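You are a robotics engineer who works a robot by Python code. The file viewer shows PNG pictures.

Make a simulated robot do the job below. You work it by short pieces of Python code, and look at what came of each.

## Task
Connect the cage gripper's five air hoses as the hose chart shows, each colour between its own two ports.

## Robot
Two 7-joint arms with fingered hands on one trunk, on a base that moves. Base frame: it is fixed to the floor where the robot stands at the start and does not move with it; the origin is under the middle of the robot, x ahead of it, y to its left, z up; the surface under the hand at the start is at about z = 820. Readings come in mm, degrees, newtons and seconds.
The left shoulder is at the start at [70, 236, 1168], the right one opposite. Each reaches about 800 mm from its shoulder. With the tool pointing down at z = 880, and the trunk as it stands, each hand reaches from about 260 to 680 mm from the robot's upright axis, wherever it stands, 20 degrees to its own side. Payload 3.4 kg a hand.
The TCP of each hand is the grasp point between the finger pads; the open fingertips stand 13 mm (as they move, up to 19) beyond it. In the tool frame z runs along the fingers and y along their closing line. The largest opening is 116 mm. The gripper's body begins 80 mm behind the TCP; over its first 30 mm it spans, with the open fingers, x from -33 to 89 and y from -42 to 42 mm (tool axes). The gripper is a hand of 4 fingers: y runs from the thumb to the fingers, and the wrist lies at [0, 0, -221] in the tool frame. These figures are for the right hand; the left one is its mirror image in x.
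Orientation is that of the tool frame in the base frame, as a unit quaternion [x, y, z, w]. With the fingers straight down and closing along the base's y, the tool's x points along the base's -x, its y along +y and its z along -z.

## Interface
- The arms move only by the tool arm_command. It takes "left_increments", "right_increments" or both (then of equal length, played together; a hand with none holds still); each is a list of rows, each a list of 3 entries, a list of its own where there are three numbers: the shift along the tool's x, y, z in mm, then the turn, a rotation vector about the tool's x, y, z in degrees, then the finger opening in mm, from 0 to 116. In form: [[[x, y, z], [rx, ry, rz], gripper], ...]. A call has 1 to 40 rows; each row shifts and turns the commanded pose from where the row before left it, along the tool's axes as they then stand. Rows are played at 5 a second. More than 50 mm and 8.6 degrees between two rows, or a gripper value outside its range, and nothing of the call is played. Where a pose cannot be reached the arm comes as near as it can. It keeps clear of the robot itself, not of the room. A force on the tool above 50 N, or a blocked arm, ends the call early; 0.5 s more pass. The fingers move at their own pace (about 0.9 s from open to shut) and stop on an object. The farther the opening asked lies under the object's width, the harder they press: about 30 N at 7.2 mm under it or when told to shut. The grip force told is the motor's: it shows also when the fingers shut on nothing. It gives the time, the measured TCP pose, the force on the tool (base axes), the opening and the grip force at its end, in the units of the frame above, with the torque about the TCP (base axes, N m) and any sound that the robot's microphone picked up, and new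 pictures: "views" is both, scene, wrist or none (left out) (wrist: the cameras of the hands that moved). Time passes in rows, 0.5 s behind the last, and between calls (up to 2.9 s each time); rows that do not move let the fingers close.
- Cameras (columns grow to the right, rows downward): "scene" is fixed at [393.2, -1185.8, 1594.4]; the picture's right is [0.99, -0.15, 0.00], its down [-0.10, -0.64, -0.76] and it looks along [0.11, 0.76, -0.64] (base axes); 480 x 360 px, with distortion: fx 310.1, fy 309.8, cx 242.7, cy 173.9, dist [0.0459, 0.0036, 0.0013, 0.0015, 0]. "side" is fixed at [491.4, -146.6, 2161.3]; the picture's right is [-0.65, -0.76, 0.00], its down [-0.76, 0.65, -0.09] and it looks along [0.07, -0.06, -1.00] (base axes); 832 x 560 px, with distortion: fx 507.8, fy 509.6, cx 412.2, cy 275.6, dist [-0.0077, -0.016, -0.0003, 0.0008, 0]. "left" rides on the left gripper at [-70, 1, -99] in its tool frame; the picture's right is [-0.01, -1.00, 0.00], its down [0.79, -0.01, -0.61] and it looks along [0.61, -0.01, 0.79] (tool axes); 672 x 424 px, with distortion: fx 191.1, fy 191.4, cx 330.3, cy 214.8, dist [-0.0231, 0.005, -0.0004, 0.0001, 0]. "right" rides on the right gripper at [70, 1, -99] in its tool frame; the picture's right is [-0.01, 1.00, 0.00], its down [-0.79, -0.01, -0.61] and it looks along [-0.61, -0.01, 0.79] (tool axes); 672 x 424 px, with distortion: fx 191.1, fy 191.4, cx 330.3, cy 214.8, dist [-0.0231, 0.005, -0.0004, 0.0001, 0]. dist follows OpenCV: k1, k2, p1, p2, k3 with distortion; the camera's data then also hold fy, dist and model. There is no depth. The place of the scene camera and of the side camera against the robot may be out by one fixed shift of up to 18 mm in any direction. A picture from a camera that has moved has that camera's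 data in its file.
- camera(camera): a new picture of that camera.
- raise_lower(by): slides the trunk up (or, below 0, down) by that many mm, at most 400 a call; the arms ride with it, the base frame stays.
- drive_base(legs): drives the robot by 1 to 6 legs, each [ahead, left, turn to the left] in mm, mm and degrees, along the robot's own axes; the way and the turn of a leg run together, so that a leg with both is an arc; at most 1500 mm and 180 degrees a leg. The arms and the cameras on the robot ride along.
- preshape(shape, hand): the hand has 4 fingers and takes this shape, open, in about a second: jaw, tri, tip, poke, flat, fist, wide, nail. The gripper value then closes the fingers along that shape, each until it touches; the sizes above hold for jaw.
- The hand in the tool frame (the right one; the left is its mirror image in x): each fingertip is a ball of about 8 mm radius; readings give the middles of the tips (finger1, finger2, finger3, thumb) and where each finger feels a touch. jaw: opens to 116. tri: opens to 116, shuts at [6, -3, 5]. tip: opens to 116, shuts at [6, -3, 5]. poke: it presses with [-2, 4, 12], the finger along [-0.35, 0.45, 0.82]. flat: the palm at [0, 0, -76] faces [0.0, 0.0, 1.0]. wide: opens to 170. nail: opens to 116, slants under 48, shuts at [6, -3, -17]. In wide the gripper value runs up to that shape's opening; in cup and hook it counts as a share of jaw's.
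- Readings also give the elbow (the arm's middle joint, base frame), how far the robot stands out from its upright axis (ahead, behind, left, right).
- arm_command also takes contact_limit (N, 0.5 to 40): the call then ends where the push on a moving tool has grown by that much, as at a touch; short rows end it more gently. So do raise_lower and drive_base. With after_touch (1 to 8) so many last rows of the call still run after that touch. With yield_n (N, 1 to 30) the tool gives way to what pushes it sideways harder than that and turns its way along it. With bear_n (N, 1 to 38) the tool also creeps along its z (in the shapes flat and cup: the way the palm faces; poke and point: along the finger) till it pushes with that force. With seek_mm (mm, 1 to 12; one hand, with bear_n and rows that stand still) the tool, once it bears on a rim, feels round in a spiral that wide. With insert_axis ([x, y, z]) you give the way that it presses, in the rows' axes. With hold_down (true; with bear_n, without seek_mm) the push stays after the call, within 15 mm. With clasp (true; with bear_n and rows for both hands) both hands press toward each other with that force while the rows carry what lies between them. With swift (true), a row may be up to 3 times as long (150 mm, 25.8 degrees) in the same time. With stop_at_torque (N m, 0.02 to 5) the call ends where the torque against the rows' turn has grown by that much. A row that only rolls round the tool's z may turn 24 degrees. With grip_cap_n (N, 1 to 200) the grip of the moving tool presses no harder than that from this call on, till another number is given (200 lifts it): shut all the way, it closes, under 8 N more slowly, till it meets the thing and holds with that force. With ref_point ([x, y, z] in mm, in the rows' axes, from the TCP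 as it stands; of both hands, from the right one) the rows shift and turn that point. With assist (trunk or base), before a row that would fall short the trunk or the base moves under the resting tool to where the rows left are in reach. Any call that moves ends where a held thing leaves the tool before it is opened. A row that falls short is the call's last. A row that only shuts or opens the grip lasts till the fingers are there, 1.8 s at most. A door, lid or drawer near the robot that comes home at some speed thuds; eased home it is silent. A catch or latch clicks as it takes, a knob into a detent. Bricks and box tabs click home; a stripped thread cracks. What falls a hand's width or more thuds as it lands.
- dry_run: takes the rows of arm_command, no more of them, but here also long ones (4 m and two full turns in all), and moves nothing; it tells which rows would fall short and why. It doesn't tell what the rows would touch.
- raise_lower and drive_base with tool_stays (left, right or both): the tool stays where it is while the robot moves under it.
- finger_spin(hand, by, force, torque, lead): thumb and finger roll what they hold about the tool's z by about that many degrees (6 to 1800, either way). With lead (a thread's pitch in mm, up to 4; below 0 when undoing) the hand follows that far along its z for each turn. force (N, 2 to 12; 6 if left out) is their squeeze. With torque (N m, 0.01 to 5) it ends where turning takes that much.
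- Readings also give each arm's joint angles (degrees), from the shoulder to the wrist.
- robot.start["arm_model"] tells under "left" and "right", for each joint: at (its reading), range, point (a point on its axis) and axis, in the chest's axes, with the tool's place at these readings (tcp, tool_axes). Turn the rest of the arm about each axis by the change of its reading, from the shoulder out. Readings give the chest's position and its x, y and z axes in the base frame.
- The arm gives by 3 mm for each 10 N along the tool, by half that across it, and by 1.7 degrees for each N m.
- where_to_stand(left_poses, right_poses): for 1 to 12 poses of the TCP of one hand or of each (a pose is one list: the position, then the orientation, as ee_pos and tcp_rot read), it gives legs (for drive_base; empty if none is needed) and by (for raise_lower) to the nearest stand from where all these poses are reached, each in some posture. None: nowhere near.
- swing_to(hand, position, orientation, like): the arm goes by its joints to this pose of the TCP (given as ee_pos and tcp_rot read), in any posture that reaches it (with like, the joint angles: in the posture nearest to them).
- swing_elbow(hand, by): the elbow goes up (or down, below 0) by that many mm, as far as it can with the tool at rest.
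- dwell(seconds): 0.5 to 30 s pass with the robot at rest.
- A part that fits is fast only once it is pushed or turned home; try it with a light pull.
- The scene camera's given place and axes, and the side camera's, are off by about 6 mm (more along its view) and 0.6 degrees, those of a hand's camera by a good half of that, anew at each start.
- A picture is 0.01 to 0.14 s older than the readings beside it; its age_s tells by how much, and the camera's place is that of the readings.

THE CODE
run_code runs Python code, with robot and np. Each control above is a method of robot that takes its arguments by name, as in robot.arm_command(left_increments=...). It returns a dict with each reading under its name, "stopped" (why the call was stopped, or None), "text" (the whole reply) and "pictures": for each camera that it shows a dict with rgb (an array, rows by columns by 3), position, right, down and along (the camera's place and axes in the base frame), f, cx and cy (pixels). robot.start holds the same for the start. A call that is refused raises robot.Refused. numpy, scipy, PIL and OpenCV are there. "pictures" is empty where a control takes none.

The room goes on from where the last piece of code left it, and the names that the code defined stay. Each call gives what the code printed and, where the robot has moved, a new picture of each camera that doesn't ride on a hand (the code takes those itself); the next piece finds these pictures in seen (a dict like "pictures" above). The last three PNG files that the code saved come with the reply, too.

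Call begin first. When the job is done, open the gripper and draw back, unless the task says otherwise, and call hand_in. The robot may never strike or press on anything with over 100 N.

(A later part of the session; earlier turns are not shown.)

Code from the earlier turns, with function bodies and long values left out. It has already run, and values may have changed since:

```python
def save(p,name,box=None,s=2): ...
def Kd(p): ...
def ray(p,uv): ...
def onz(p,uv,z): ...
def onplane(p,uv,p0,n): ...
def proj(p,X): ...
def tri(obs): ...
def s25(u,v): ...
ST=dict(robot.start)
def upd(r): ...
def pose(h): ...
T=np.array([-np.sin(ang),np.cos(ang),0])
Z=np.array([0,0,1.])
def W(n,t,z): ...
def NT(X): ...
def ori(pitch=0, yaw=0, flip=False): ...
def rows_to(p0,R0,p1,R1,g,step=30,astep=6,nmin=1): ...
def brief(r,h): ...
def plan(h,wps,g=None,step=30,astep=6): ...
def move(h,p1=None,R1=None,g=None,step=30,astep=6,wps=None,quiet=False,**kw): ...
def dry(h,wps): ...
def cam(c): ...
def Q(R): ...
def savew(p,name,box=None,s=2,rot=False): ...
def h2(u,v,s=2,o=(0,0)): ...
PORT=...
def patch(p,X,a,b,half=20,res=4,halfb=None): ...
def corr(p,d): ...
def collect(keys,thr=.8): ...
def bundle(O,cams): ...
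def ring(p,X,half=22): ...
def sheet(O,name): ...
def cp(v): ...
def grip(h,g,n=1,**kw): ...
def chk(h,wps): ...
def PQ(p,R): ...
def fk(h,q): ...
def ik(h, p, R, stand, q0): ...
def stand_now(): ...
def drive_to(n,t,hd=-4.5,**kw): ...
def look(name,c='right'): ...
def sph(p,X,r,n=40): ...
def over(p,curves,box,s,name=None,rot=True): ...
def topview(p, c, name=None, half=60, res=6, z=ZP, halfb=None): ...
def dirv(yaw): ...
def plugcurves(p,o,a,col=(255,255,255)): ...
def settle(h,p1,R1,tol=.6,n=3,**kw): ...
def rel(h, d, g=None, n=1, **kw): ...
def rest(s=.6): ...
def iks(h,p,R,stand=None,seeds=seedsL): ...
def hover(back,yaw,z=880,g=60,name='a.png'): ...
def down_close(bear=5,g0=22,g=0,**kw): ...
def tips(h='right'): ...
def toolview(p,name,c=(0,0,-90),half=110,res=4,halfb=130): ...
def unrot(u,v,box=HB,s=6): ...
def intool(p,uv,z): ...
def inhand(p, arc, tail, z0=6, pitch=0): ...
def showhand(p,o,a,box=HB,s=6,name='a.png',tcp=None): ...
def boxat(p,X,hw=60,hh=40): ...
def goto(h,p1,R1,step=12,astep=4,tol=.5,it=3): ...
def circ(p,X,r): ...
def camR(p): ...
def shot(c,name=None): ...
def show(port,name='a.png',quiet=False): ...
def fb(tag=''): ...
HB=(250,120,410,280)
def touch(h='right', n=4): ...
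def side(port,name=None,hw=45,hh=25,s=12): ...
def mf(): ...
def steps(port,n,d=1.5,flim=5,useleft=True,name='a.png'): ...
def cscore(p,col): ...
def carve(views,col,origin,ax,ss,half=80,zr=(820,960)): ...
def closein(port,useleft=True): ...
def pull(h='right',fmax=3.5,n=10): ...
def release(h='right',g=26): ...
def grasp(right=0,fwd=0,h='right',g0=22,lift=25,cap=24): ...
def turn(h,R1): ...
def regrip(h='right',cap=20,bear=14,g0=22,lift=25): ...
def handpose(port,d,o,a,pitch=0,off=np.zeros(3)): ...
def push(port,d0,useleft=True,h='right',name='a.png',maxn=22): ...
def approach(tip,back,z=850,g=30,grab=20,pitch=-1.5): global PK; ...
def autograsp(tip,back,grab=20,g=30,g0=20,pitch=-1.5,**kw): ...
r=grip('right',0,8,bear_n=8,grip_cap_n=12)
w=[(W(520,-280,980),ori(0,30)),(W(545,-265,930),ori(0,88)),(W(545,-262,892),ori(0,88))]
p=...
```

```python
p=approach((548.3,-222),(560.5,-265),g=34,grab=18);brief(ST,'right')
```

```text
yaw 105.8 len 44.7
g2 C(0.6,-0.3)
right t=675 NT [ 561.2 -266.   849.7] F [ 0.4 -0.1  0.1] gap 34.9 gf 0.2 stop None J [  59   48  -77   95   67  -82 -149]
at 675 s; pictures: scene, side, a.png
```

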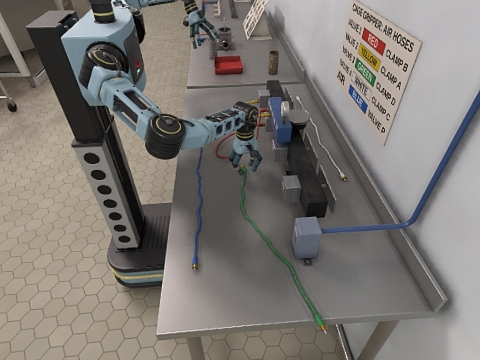

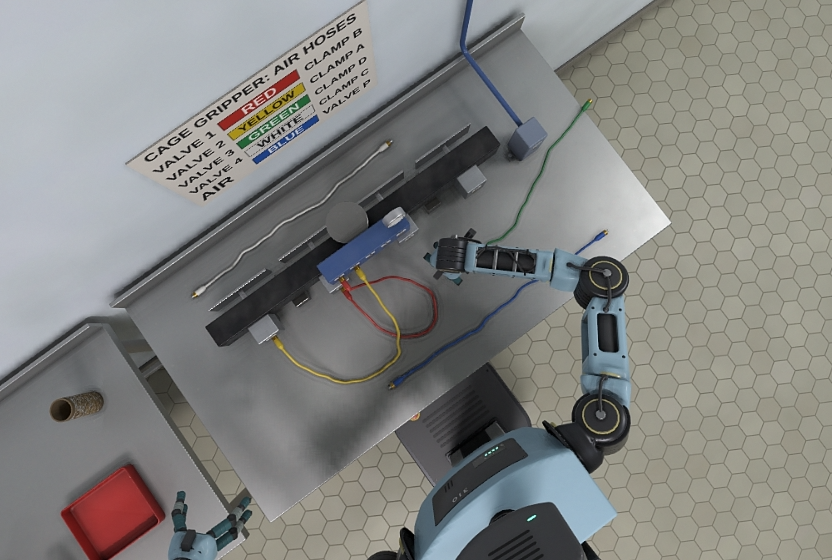

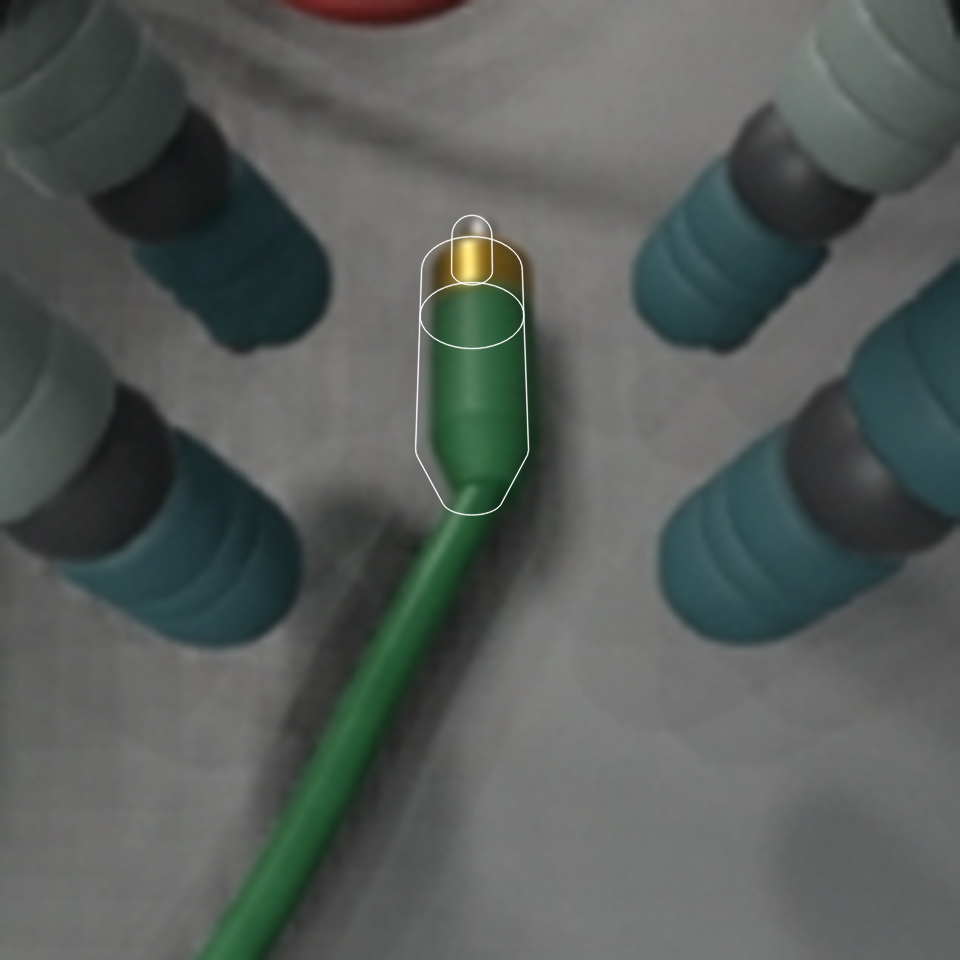

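```python
tp,tR=p['tcp'];d=PK['tcp']-tp;d[2]=0;print(NT(d), d@PK['a'])
rel('right',PK['a']*(d@PK['a'])-Z*8,n=3);r=rel('right',-Z*7,n=3,contact_limit=4);r=grip('right',26,3)
p=regrip(g0=26)
```

```text
[-1.3 -0.9  0. ] -0.5003497551464738
right t=680 NT [ 562.4 -266.2  834.2] F [ 0.4 -2.  14.8] gap 25.5 gf 0.1 stop None J [  58   47  -77   92   67  -80 -150]
   > right_touch: [-, [-23.0, 22.2, 13.2], [-22.4, -22.0, 13.7], -]
   tips [[18.1, 10.1, 4.6], [-18.9, 12.7, 3.2], [-18.6, -11.6, 2.7], [18.1, -7.4, 4.4]] touch ['right_touch: [[13.5, 11.4, 15.3], [-19.2, 7.7, 4.6], [-18.1, -5.7, 5.2], [12.7, -7.9, 15.2]]']
right t=684 NT [ 562.6 -265.8  833.9] F [-0.1 -1.1 13.8] gap 2.4 gf 20.2 stop None J [  58   47  -78   93   66  -80 -149]
   > right_touch: [[13.7, 10.1, 14.4], [-19.0, 8.3, 4.2], [-20.1, -4.6, 4.3], [13.0, -6.3, 13.9]]
z0 at front tips 5.7 pitch -2.1
  touch [[nan, nan, nan], [-18.7, 8.3, 3.9], [-19.3, -4.8, 4.4], [nan, nan, nan]] tips [[19.2, 8.6, 5.3], [-18.9, 12.7, 3.2], [-19.0, -10.6, 3.1], [18.1, -7.4, 4.4]] gap 2.0 20.3
g5 C(1.4,-0.6)
at 688 s; pictures: scene, side, b.png
```

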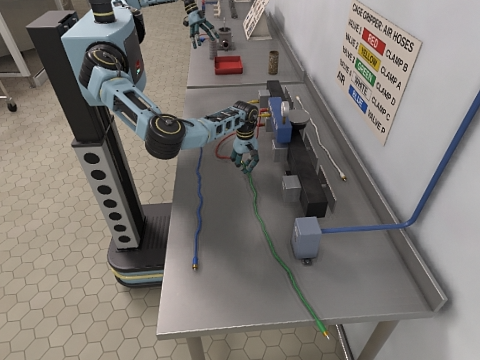

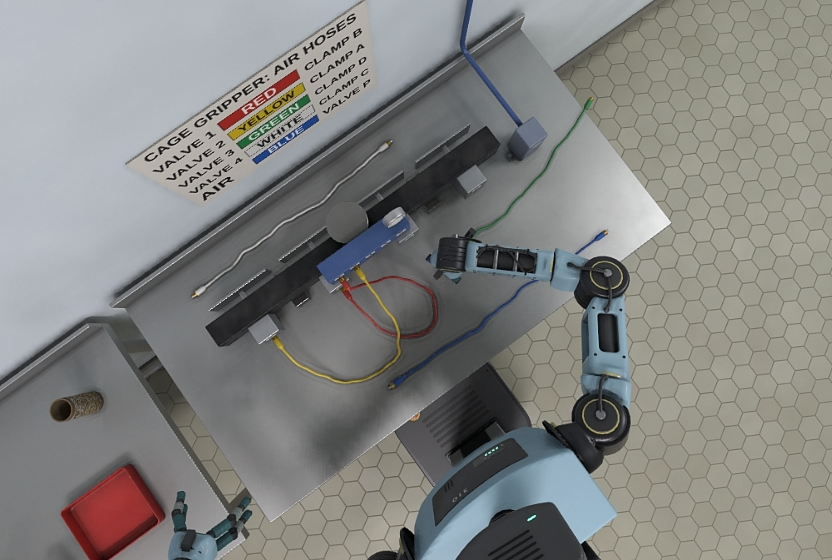

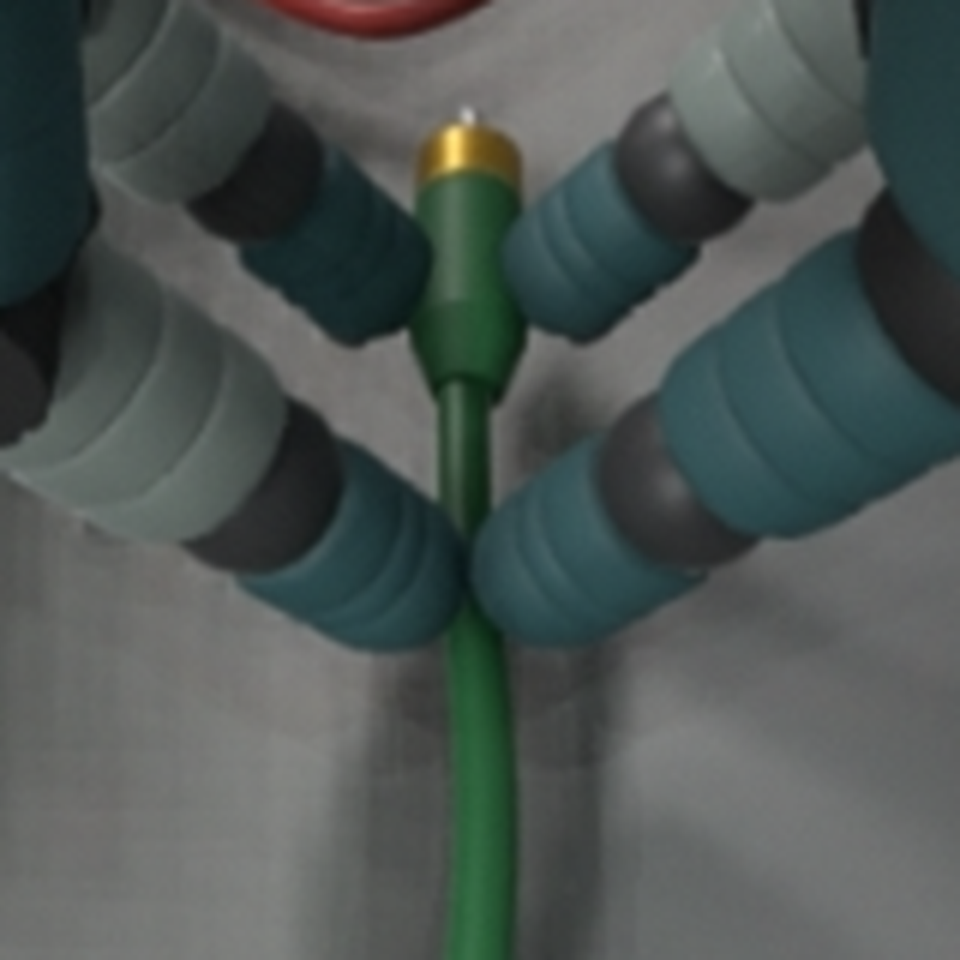

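```python
r=rel('right',-Z*21,n=6,contact_limit=4);brief(r,'right')
r=grip('right',22,5);rest()
p=look('g2');over(p,[],HB,6,'a.png');brief(ST,'right');tips()
```

```text
right t=690 NT [ 562.3 -266.8  833.6] F [-0.2  0.4  1.2] gap 2.0 gf 19.9 stop stopped in row 6 (right hand): the force on the tool changed by as much as was asked; the commanded pose now lies on the row's line, as far along as the tool got J [  58   47  -77   93   66  -80 -150]
   > right_touch: [[14.8, 9.4, 13.9], [-18.8, 7.9, 4.4], [-19.2, -4.7, 4.7], [14.1, -6.3, 12.3]]
g2 C(1.3,0.7)
right t=692 NT [ 561.8 -266.9  833.8] F [0.5 0.1 2. ] gap 21.9 gf 0.0 stop None J [  57   47  -77   93   66  -80 -150]
   > right_touch: [-, [-23.5, 21.3, 13.9], -, -]
   tips [[19.2, 19.4, 5.3], [-19.8, 18.4, 4.9], [-18.9, -18.0, 4.4], [17.8, -19.0, 5.2]] touch ['right_touch: [-, [-23.5, 21.3, 13.9], -, -]']
at 692 s; pictures: scene, side, a.png
```

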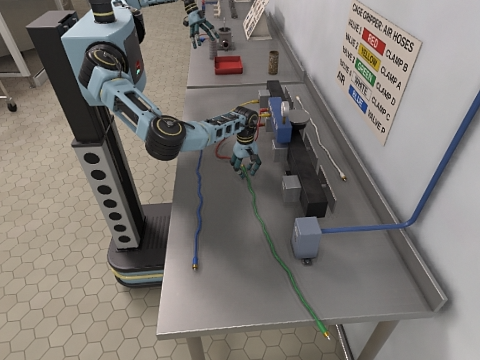

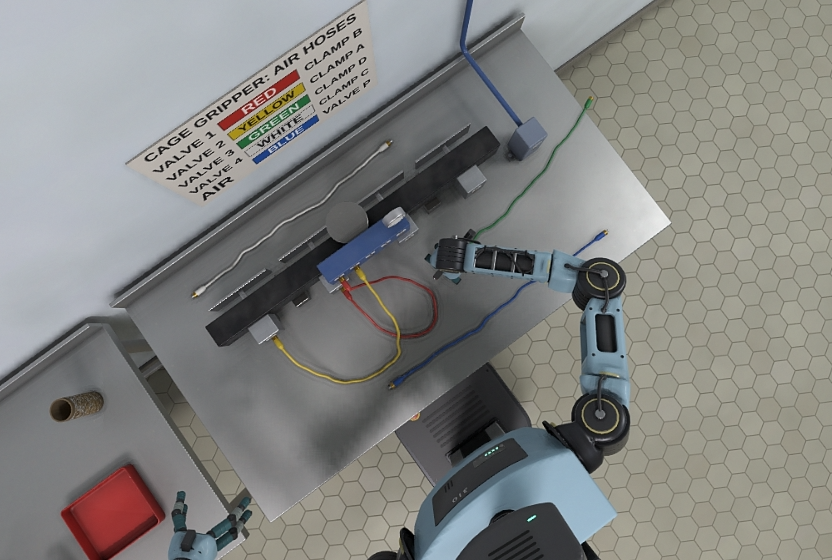

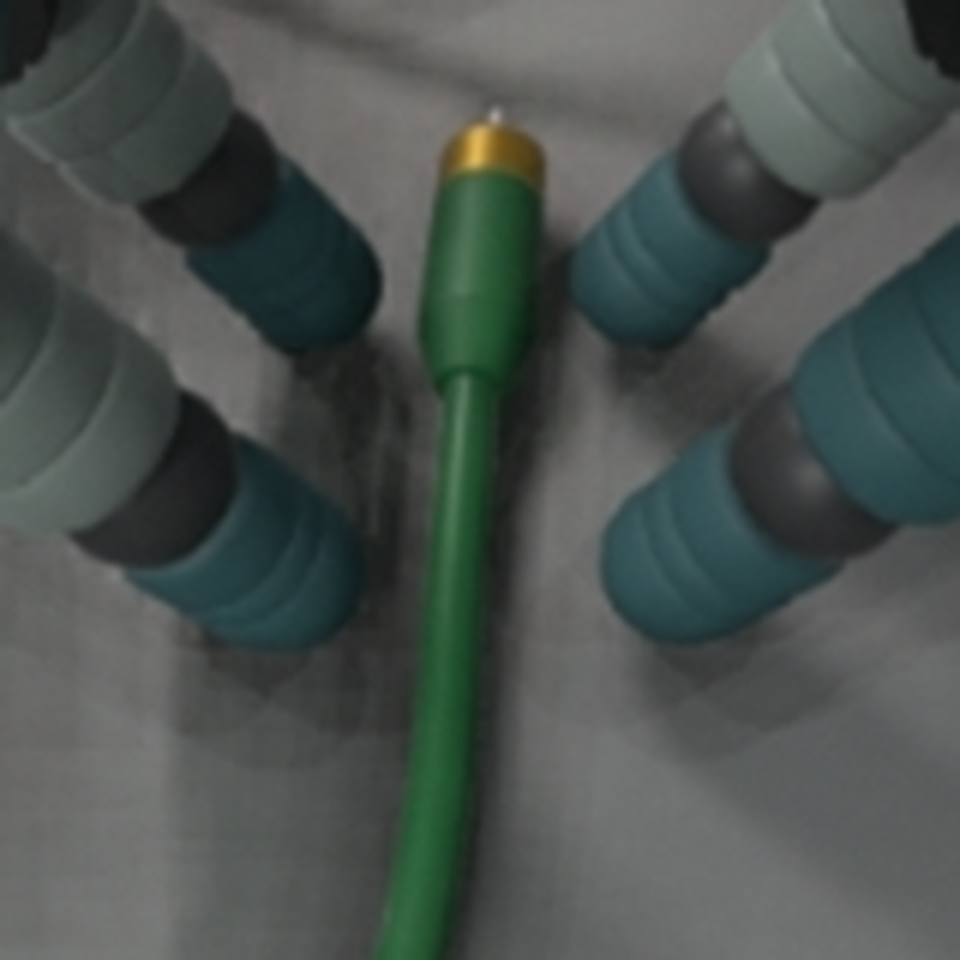

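```python
rel('right',Z*3-PK['a']*1.5,n=2);turn('right',ori(-2,101.8));rest()
p=look('g2');over(p,[],HB,6,'a.png')
p=regrip(g0=22,bear=15)
```

```text
g2 C(0.7,-0.7)
right t=697 NT [ 562.9 -270.   834.4] F [-1.  -2.  14.9] gap 22.4 gf 0.0 stop None J [  57   47  -76   92   66  -80 -147]
   > right_touch: [-, [-24.1, 21.2, 14.2], [-22.9, -21.1, 13.9], -]
   tips [[18.5, 9.7, 6.0], [-18.6, 15.1, 4.0], [-18.0, -10.4, 3.6], [18.4, -8.7, 6.1]] touch ['right_touch: [[13.7, 9.5, 14.6], [-18.7, 10.1, 5.7], [-18.1, -3.6, 4.5], [13.0, -9.2, 15.5]]']
right t=701 NT [ 562.2 -268.5  833.3] F [-1.6 -1.1 14.7] gap 1.1 gf 20.2 stop None J [  57   47  -77   92   66  -81 -146]
   > right_touch: [[14.3, 8.9, 15.4], [-19.5, 10.3, 4.7], [-17.8, -4.2, 4.2], [12.6, -8.5, 15.0]]
z0 at front tips 6.6 pitch -2.0
  touch [[nan, nan, nan], [-19.0, 9.9, 5.0], [-17.8, -3.7, 5.0], [nan, nan, nan]] tips [[18.9, 8.2, 5.0], [-18.7, 14.2, 3.9], [-19.7, -8.7, 3.6], [18.2, -8.1, 4.7]] gap 1.0 20.2
g5 C(0.6,0.0)
at 704 s; pictures: scene, side, a.png, b.png
```

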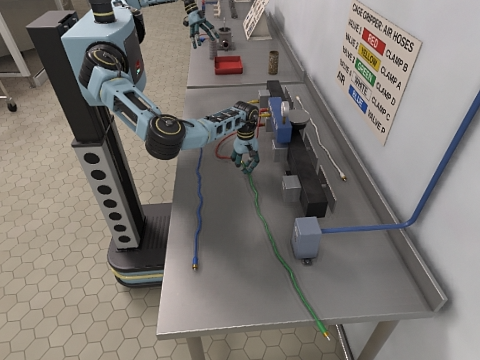

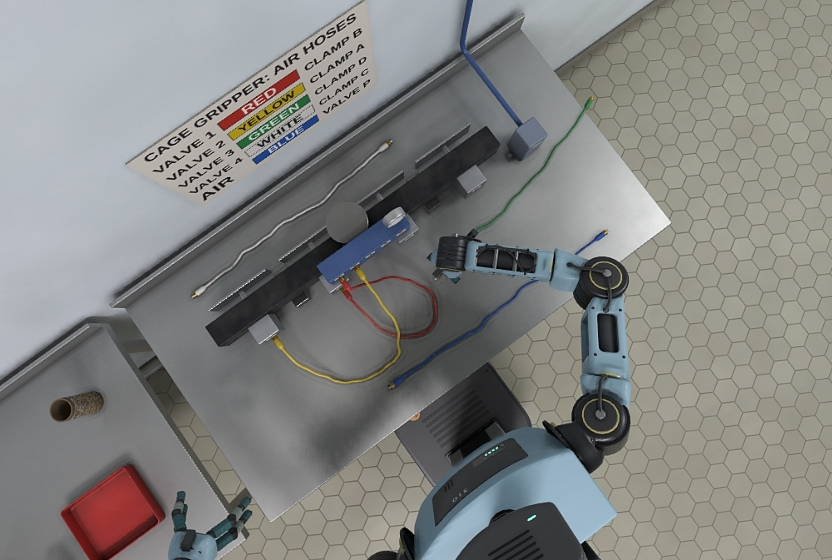

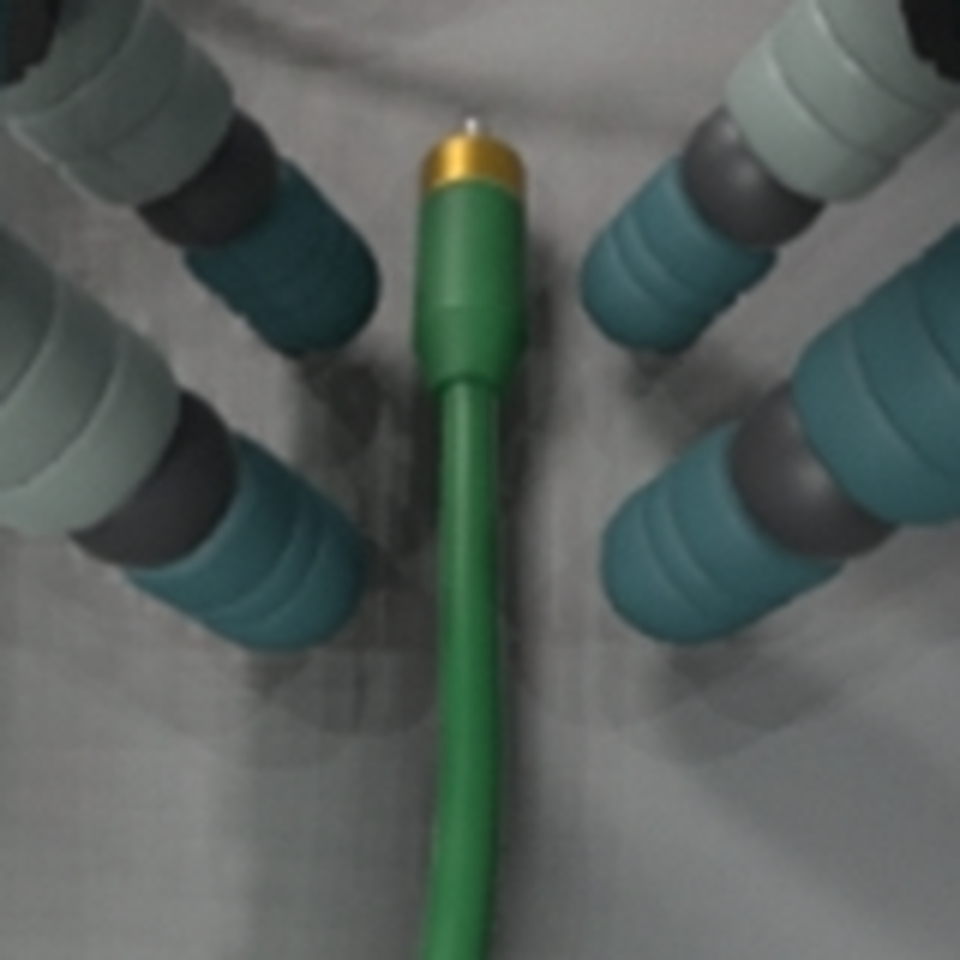

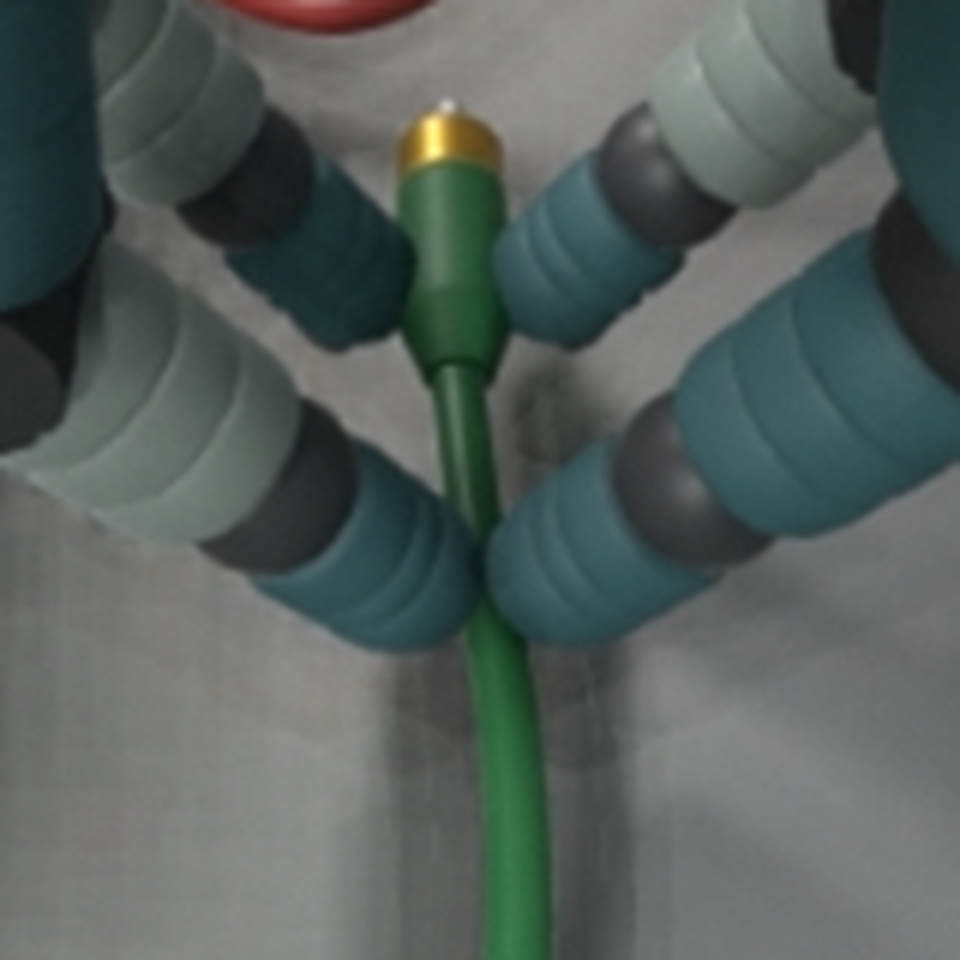

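```python
o,a=inhand(p,(450,112),(458,377),6.3,1.8);CURP='3'
showhand(p,o,a,tcp=p['tcp'],name='a.png')
print(PORT.keys())
w=[(W(560,-255,915),ori(-2,98)),(W(555,-190,961),ori(-2,70)),(W(560,-150,965),ori(-2,40))]
if chk('right',w+[handpose('3',55,o,a,0)]):
    move('right',wps=w,step=12,astep=5,contact_limit=5);touch()
    p=look('g5');over(p,[],HB,6,'b.png')
```

```text
front [-43.3   4.    5.7] tail [-7.6  3.   6.9] len 35.7 yaw 1.6
dict_keys(['AIR', 'D', 'C', 'B', 'A', '1', '2', '3', '4', 'P'])
right t=707 NT [ 560.6 -258.8  903.9] F [ 0.7  0.5 -1.1] gap 1.2 gf 19.4 stop stopped in row 6 (right hand): the force on the tool changed by as much as was asked; the commanded pose now lies on the row's line, as far along as the tool got J [  62   48  -72   99   70  -90 -140]
   > right_touch: [-, [-19.7, 10.0, 4.9], [-19.8, -4.3, 4.4], -]
    err 124.8 mm 58.3 deg
  touch [[nan, nan, nan], [-18.9, 9.6, 5.1], [-17.5, -4.0, 4.9], [nan, nan, nan]] tips [[18.9, 8.2, 5.0], [-18.7, 14.2, 3.9], [-19.7, -8.7, 3.6], [18.2, -8.1, 4.7]] gap 1.2 20.1
g5 C(0.6,-0.2) 4(2.1,0.2) P(1.6,0.6)
at 709 s; pictures: scene, side, a.png, b.png
```

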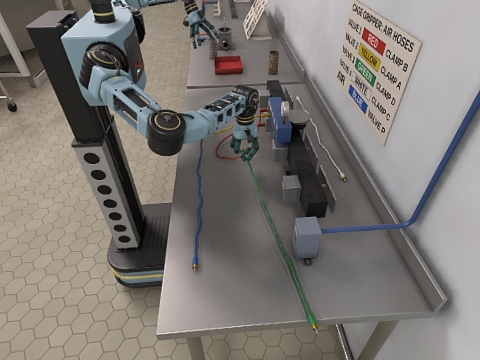

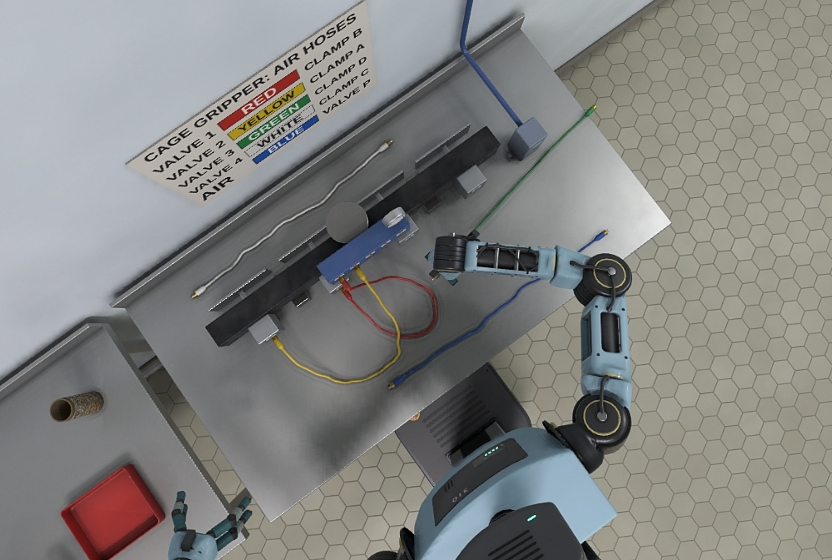

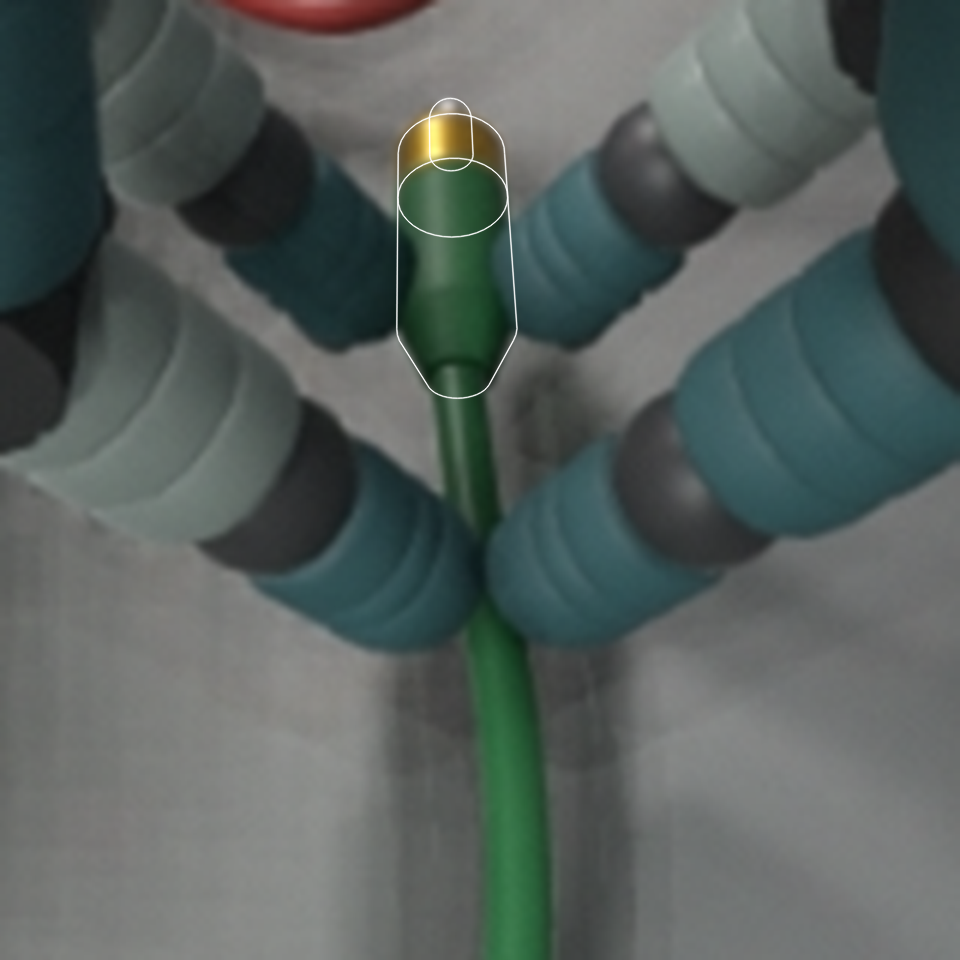

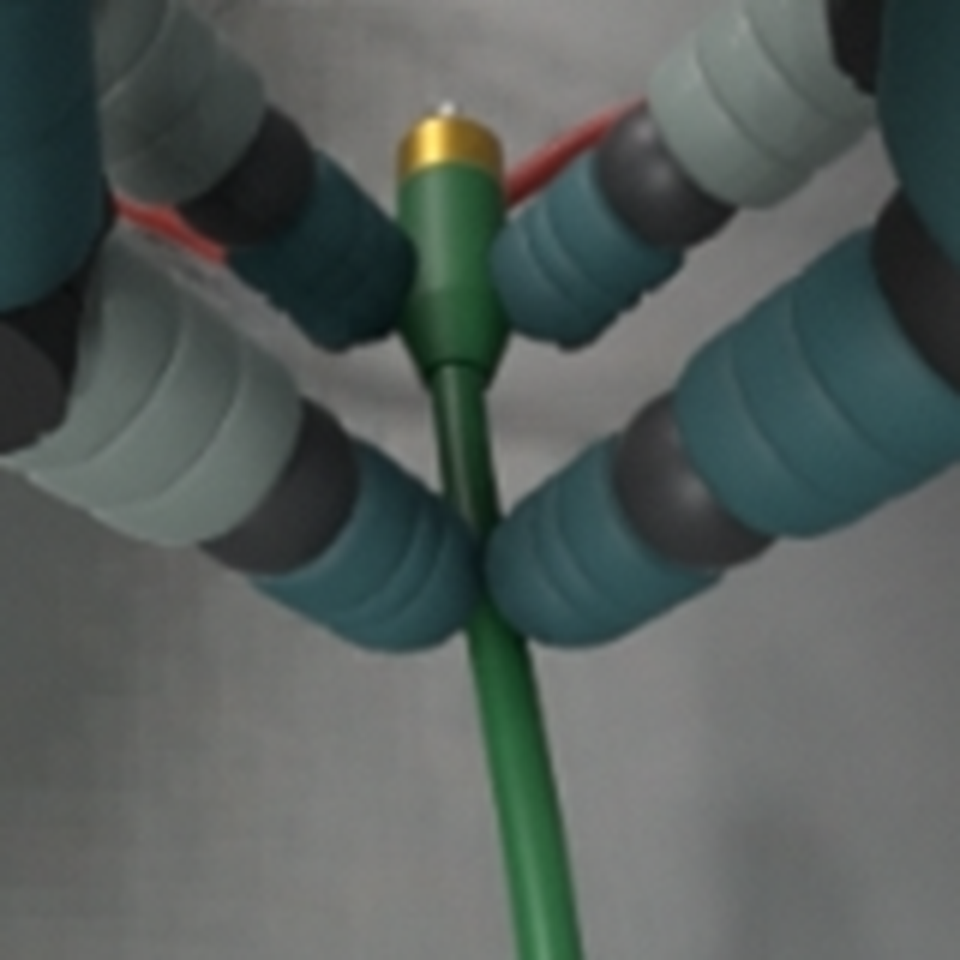

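```python
savew(seen['side'],'a.png',box=(540,70,640,160),s=9)
savew(seen['scene'],'b.png',box=(270,280,360,355),s=10)
print(ST['text'])
```

```text
time: 709.5
left_ee_pos: [461.0, 398.4, 1079.9]
left_tcp_rot: [0.892, -0.37, 0.239, 0.099]
left_wrist_force: [0.1, 0.2, 0.2]
left_mean force: [-0.17, 0.12, -0.14]
left_torque: [-0.02, 0.02, -0.01]
left_finger_gap: 115.1
left_grasp_force: 0.0
left_shape: jaw
left_fingertips: [[-19.5, 66.0, 5.3], [18.9, 65.6, 4.8], [18.7, -65.8, 3.9], [-19.4, -65.7, 3.6]]
left_joint angles: [87.4, 118.0, -80.0, 112.7, -64.2, 75.7, 42.6]
left_elbow: [80.9, 442.1, 1236.3]
right_ee_pos: [537.4, -303.4, 903.2]
right_tcp_rot: [0.728, -0.685, 0.014, 0.014]
right_wrist_force: [0.1, -0.3, -1.0]
right_mean force: [0.1, -0.13, -0.57]
right_torque: [0.01, -0.02, 0.01]
right_finger_gap: 1.2
right_grasp_force: 20.1
right_shape: jaw
right_fingertips: [[18.9, 8.2, 5.0], [-18.7, 14.2, 3.9], [-19.7, -8.7, 3.6], [18.2, -8.1, 4.7]]
right_touch: [-, [-18.2, 9.7, 4.9], [-17.9, -3.8, 4.7], -]
right_joint angles: [62.1, 48.3, -72.5, 99.3, 69.9, -90.5, -139.6]
right_elbow: [298.3, -489.1, 1137.6]
trunk travel left (down, up): [-733.0, 207.0]
robot x, y, heading: [74.0, -50.5, -4.0]
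stands out: [529.0, 263.0, 597.0, 493.0]
chest position: [79.2, -48.1, 1227.0]
chest axes: [[0.9972, -0.0741, -0.0017], [0.0741, 0.9973, -0.0008], [0.0018, 0.0007, 1.0]]
at 709 s; pictures: a.png, b.png
```

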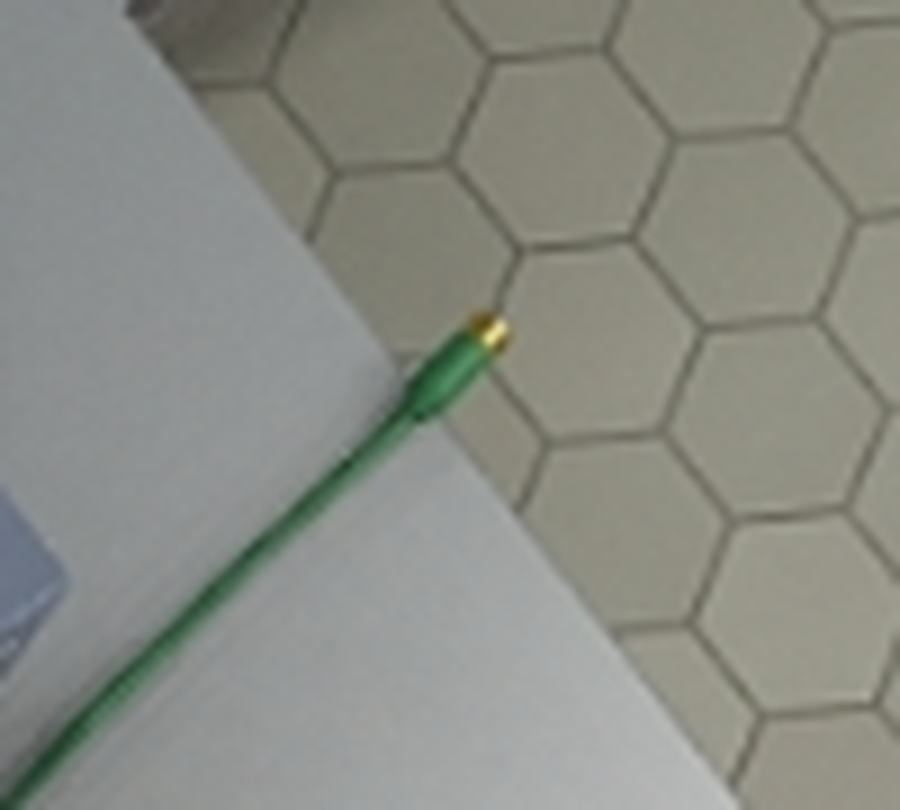

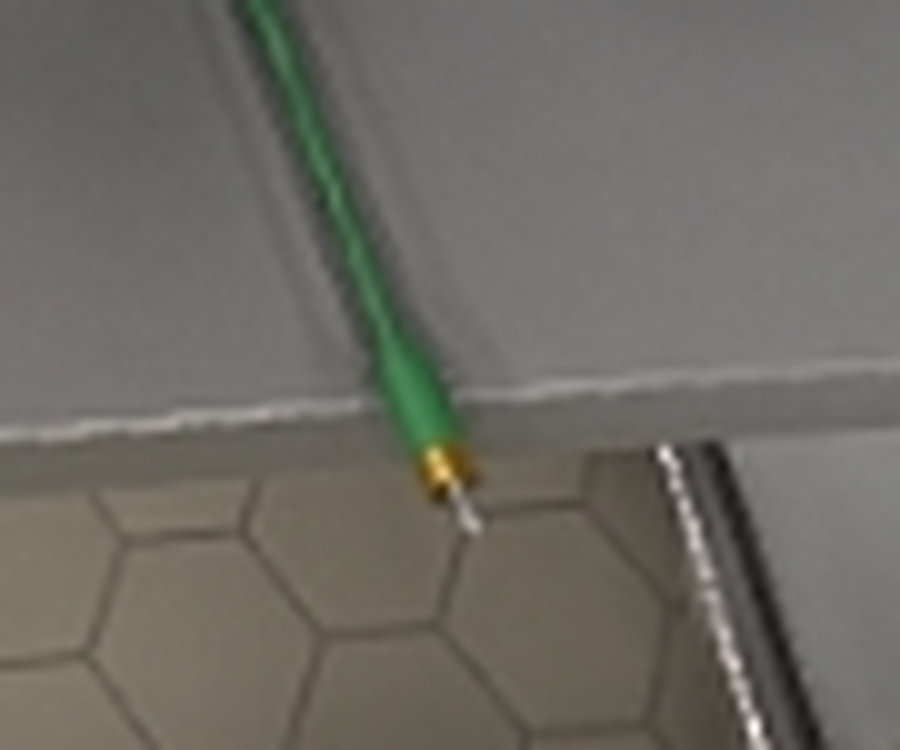

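```python
for i in range(6):
    r=rel('right',T*4+Z*4,n=2,contact_limit=3);print(NT(r['right_wrist_force']),r['stopped'])
    if r['stopped']: break
r=robot.camera(camera='scene');savew(r['pictures']['scene'],'a.png',box=(270,270,360,345),s=10)
p=look('g5');over(p,[],HB,6,'b.png')
```

```text
[ 0.5 -0.2 -0.2] None
[ 0.5 -0.4  0. ] None
[ 0.9 -0.  -0.2] None
[-0.3  0.6 -0.1] None
[-1.7  0.1  0.5] None
[0.6 0.3 0.4] None
g5 C(-0.5,-1.0) 3(-0.9,-0.9) 4(0.9,-1.0) P(0.4,-0.6)
at 715 s; pictures: scene, side, a.png, b.png
```

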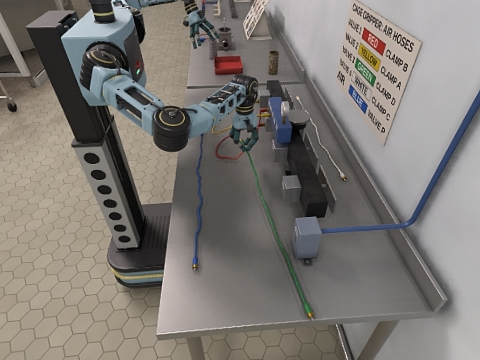

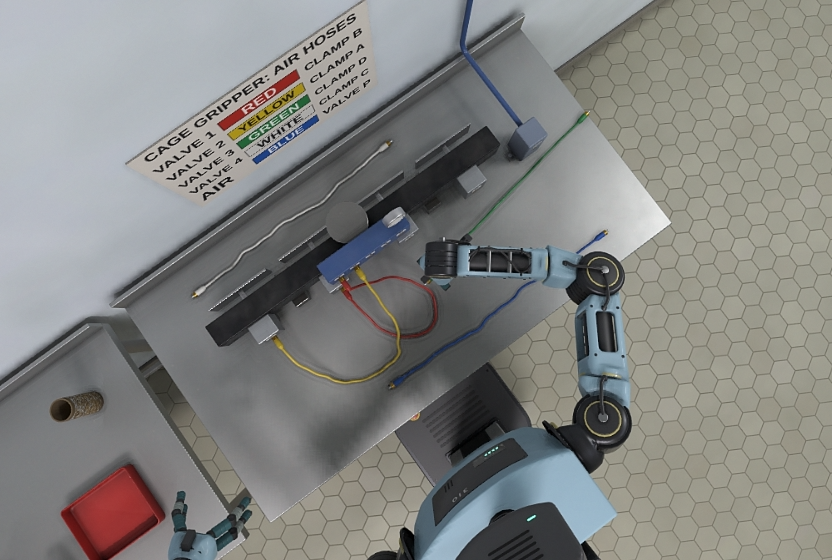

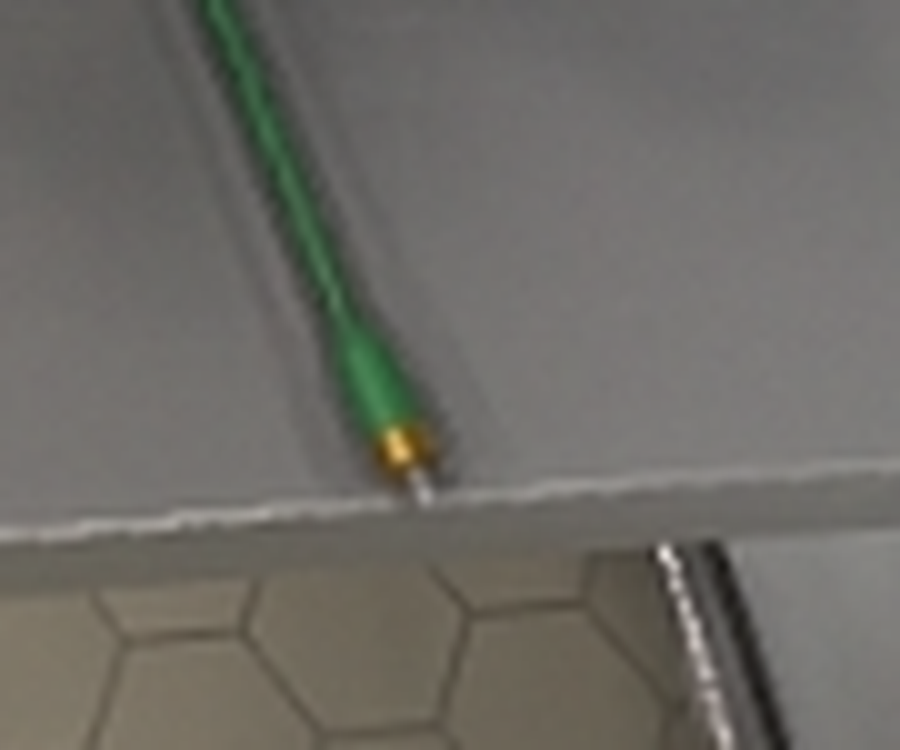

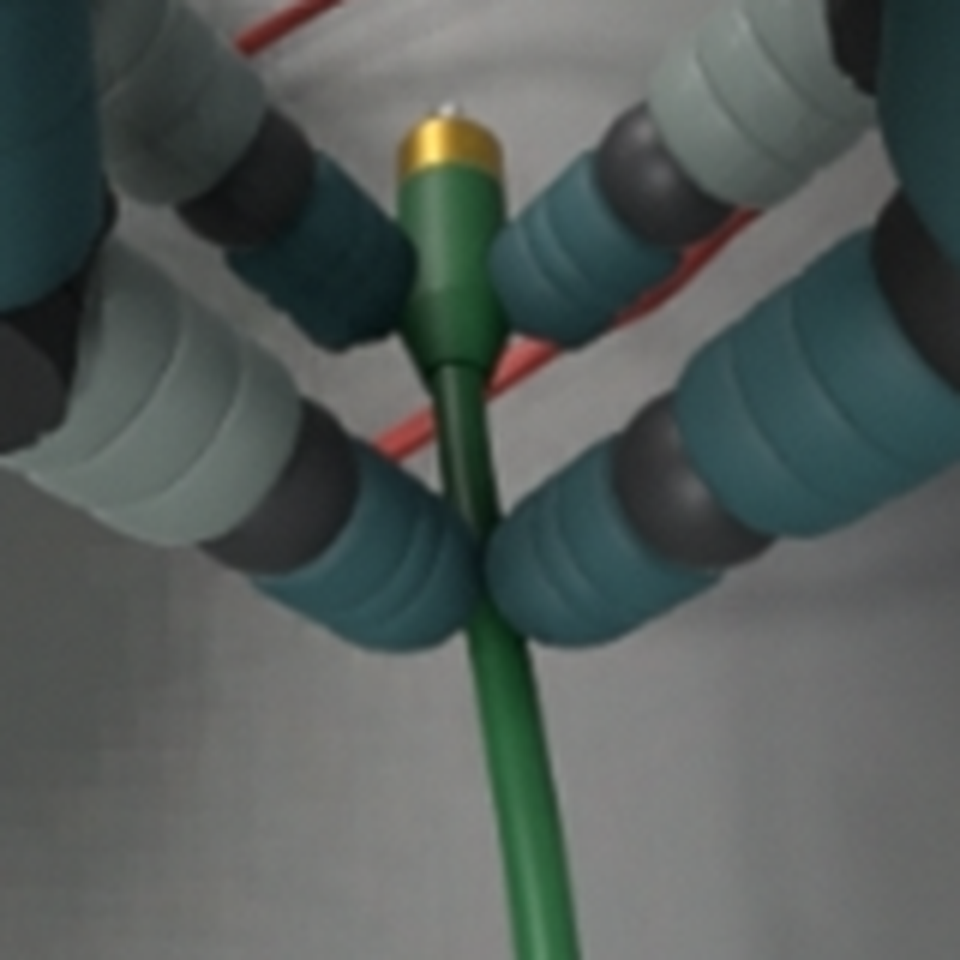

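```python
w=[(W(555,-190,961),ori(-2,70)),(W(560,-150,965),ori(-2,35))]
move('right',wps=w,step=12,astep=5,contact_limit=4);touch()
p=look('g5');over(p,[],HB,6,'b.png')
```

```text
right t=719 NT [ 561.9 -150.5  965.4] F [ 0.3 -0.9  0.4] gap 1.1 gf 20.2 stop None J [  65   30  -65   95   70 -104  -67]
   > right_touch: [-, [-19.2, 10.6, 5.3], [-19.4, -4.5, 6.0], -]
    err 2.0 mm 0.5 deg
  touch [[nan, nan, nan], [-19.1, 10.2, 4.7], [-18.0, -4.0, 6.2], [nan, nan, nan]] tips [[19.0, 7.3, 5.4], [-18.7, 14.2, 3.9], [-19.0, -8.4, 4.4], [18.2, -8.1, 4.7]] gap 1.1 20.2
g5 C(-0.5,-1.6) 3(0.4,-0.9)
at 721 s; pictures: scene, side, b.png
```

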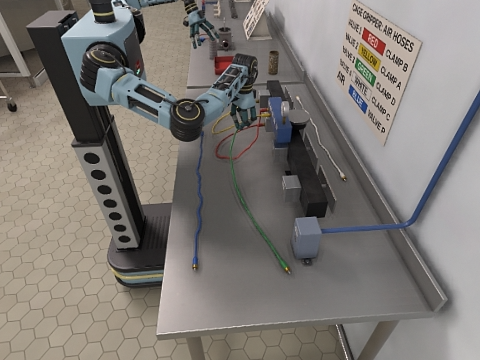

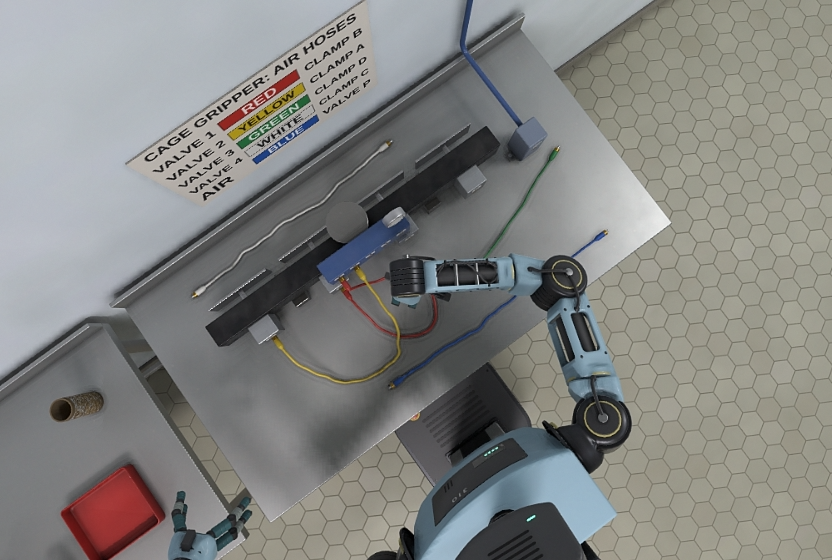

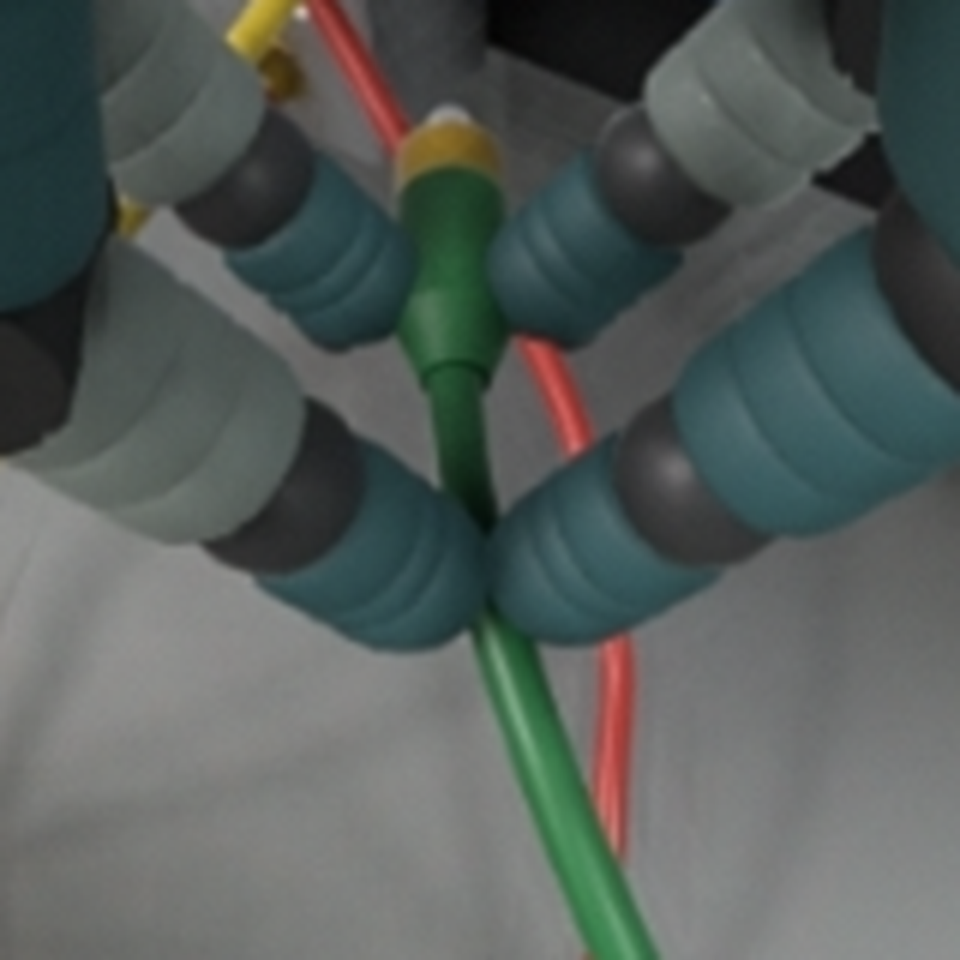

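```python
o,a=inhand(p,(451,119),(455,382),7.2,1.8)
move('right',wps=[handpose('3',50,o,a,0)],step=12,astep=5,contact_limit=4)
p=look('g5');over(p,[],HB,6,'b.png');e=show('3','a.png');tips()
```

```text
front [-43.    3.9   6.6] tail [-7.6  3.3  7.8] len 35.5 yaw 0.9
right t=724 NT [ 581.6 -123.9  963. ] F [-1.1  0.4  0.1] gap 0.9 gf 20.0 stop None J [  66   23  -64   87   67 -104  -33]
   > right_touch: [-, [-19.6, 10.2, 4.6], [-17.7, -3.8, 5.7], -]
    err 1.7 mm 0.6 deg
g5 D(1.3,0.4) 3(0.3,-0.3) 4(0.1,-0.5)
cur D(1.4,0.4) 3(0.3,-0.3) 4(0.1,-0.5)
pin tip - ring [-42.4  -0.5   0.2] score 0.95 yaw 0.4 pitch 0.3
   tips [[19.0, 7.3, 5.4], [-18.7, 14.2, 3.9], [-19.0, -8.4, 4.4], [18.2, -8.1, 4.7]] touch ['right_touch: [-, [-19.6, 10.2, 4.6], [-17.7, -3.8, 5.7], -]']
at 724 s; pictures: scene, side, b.png, a.png
```

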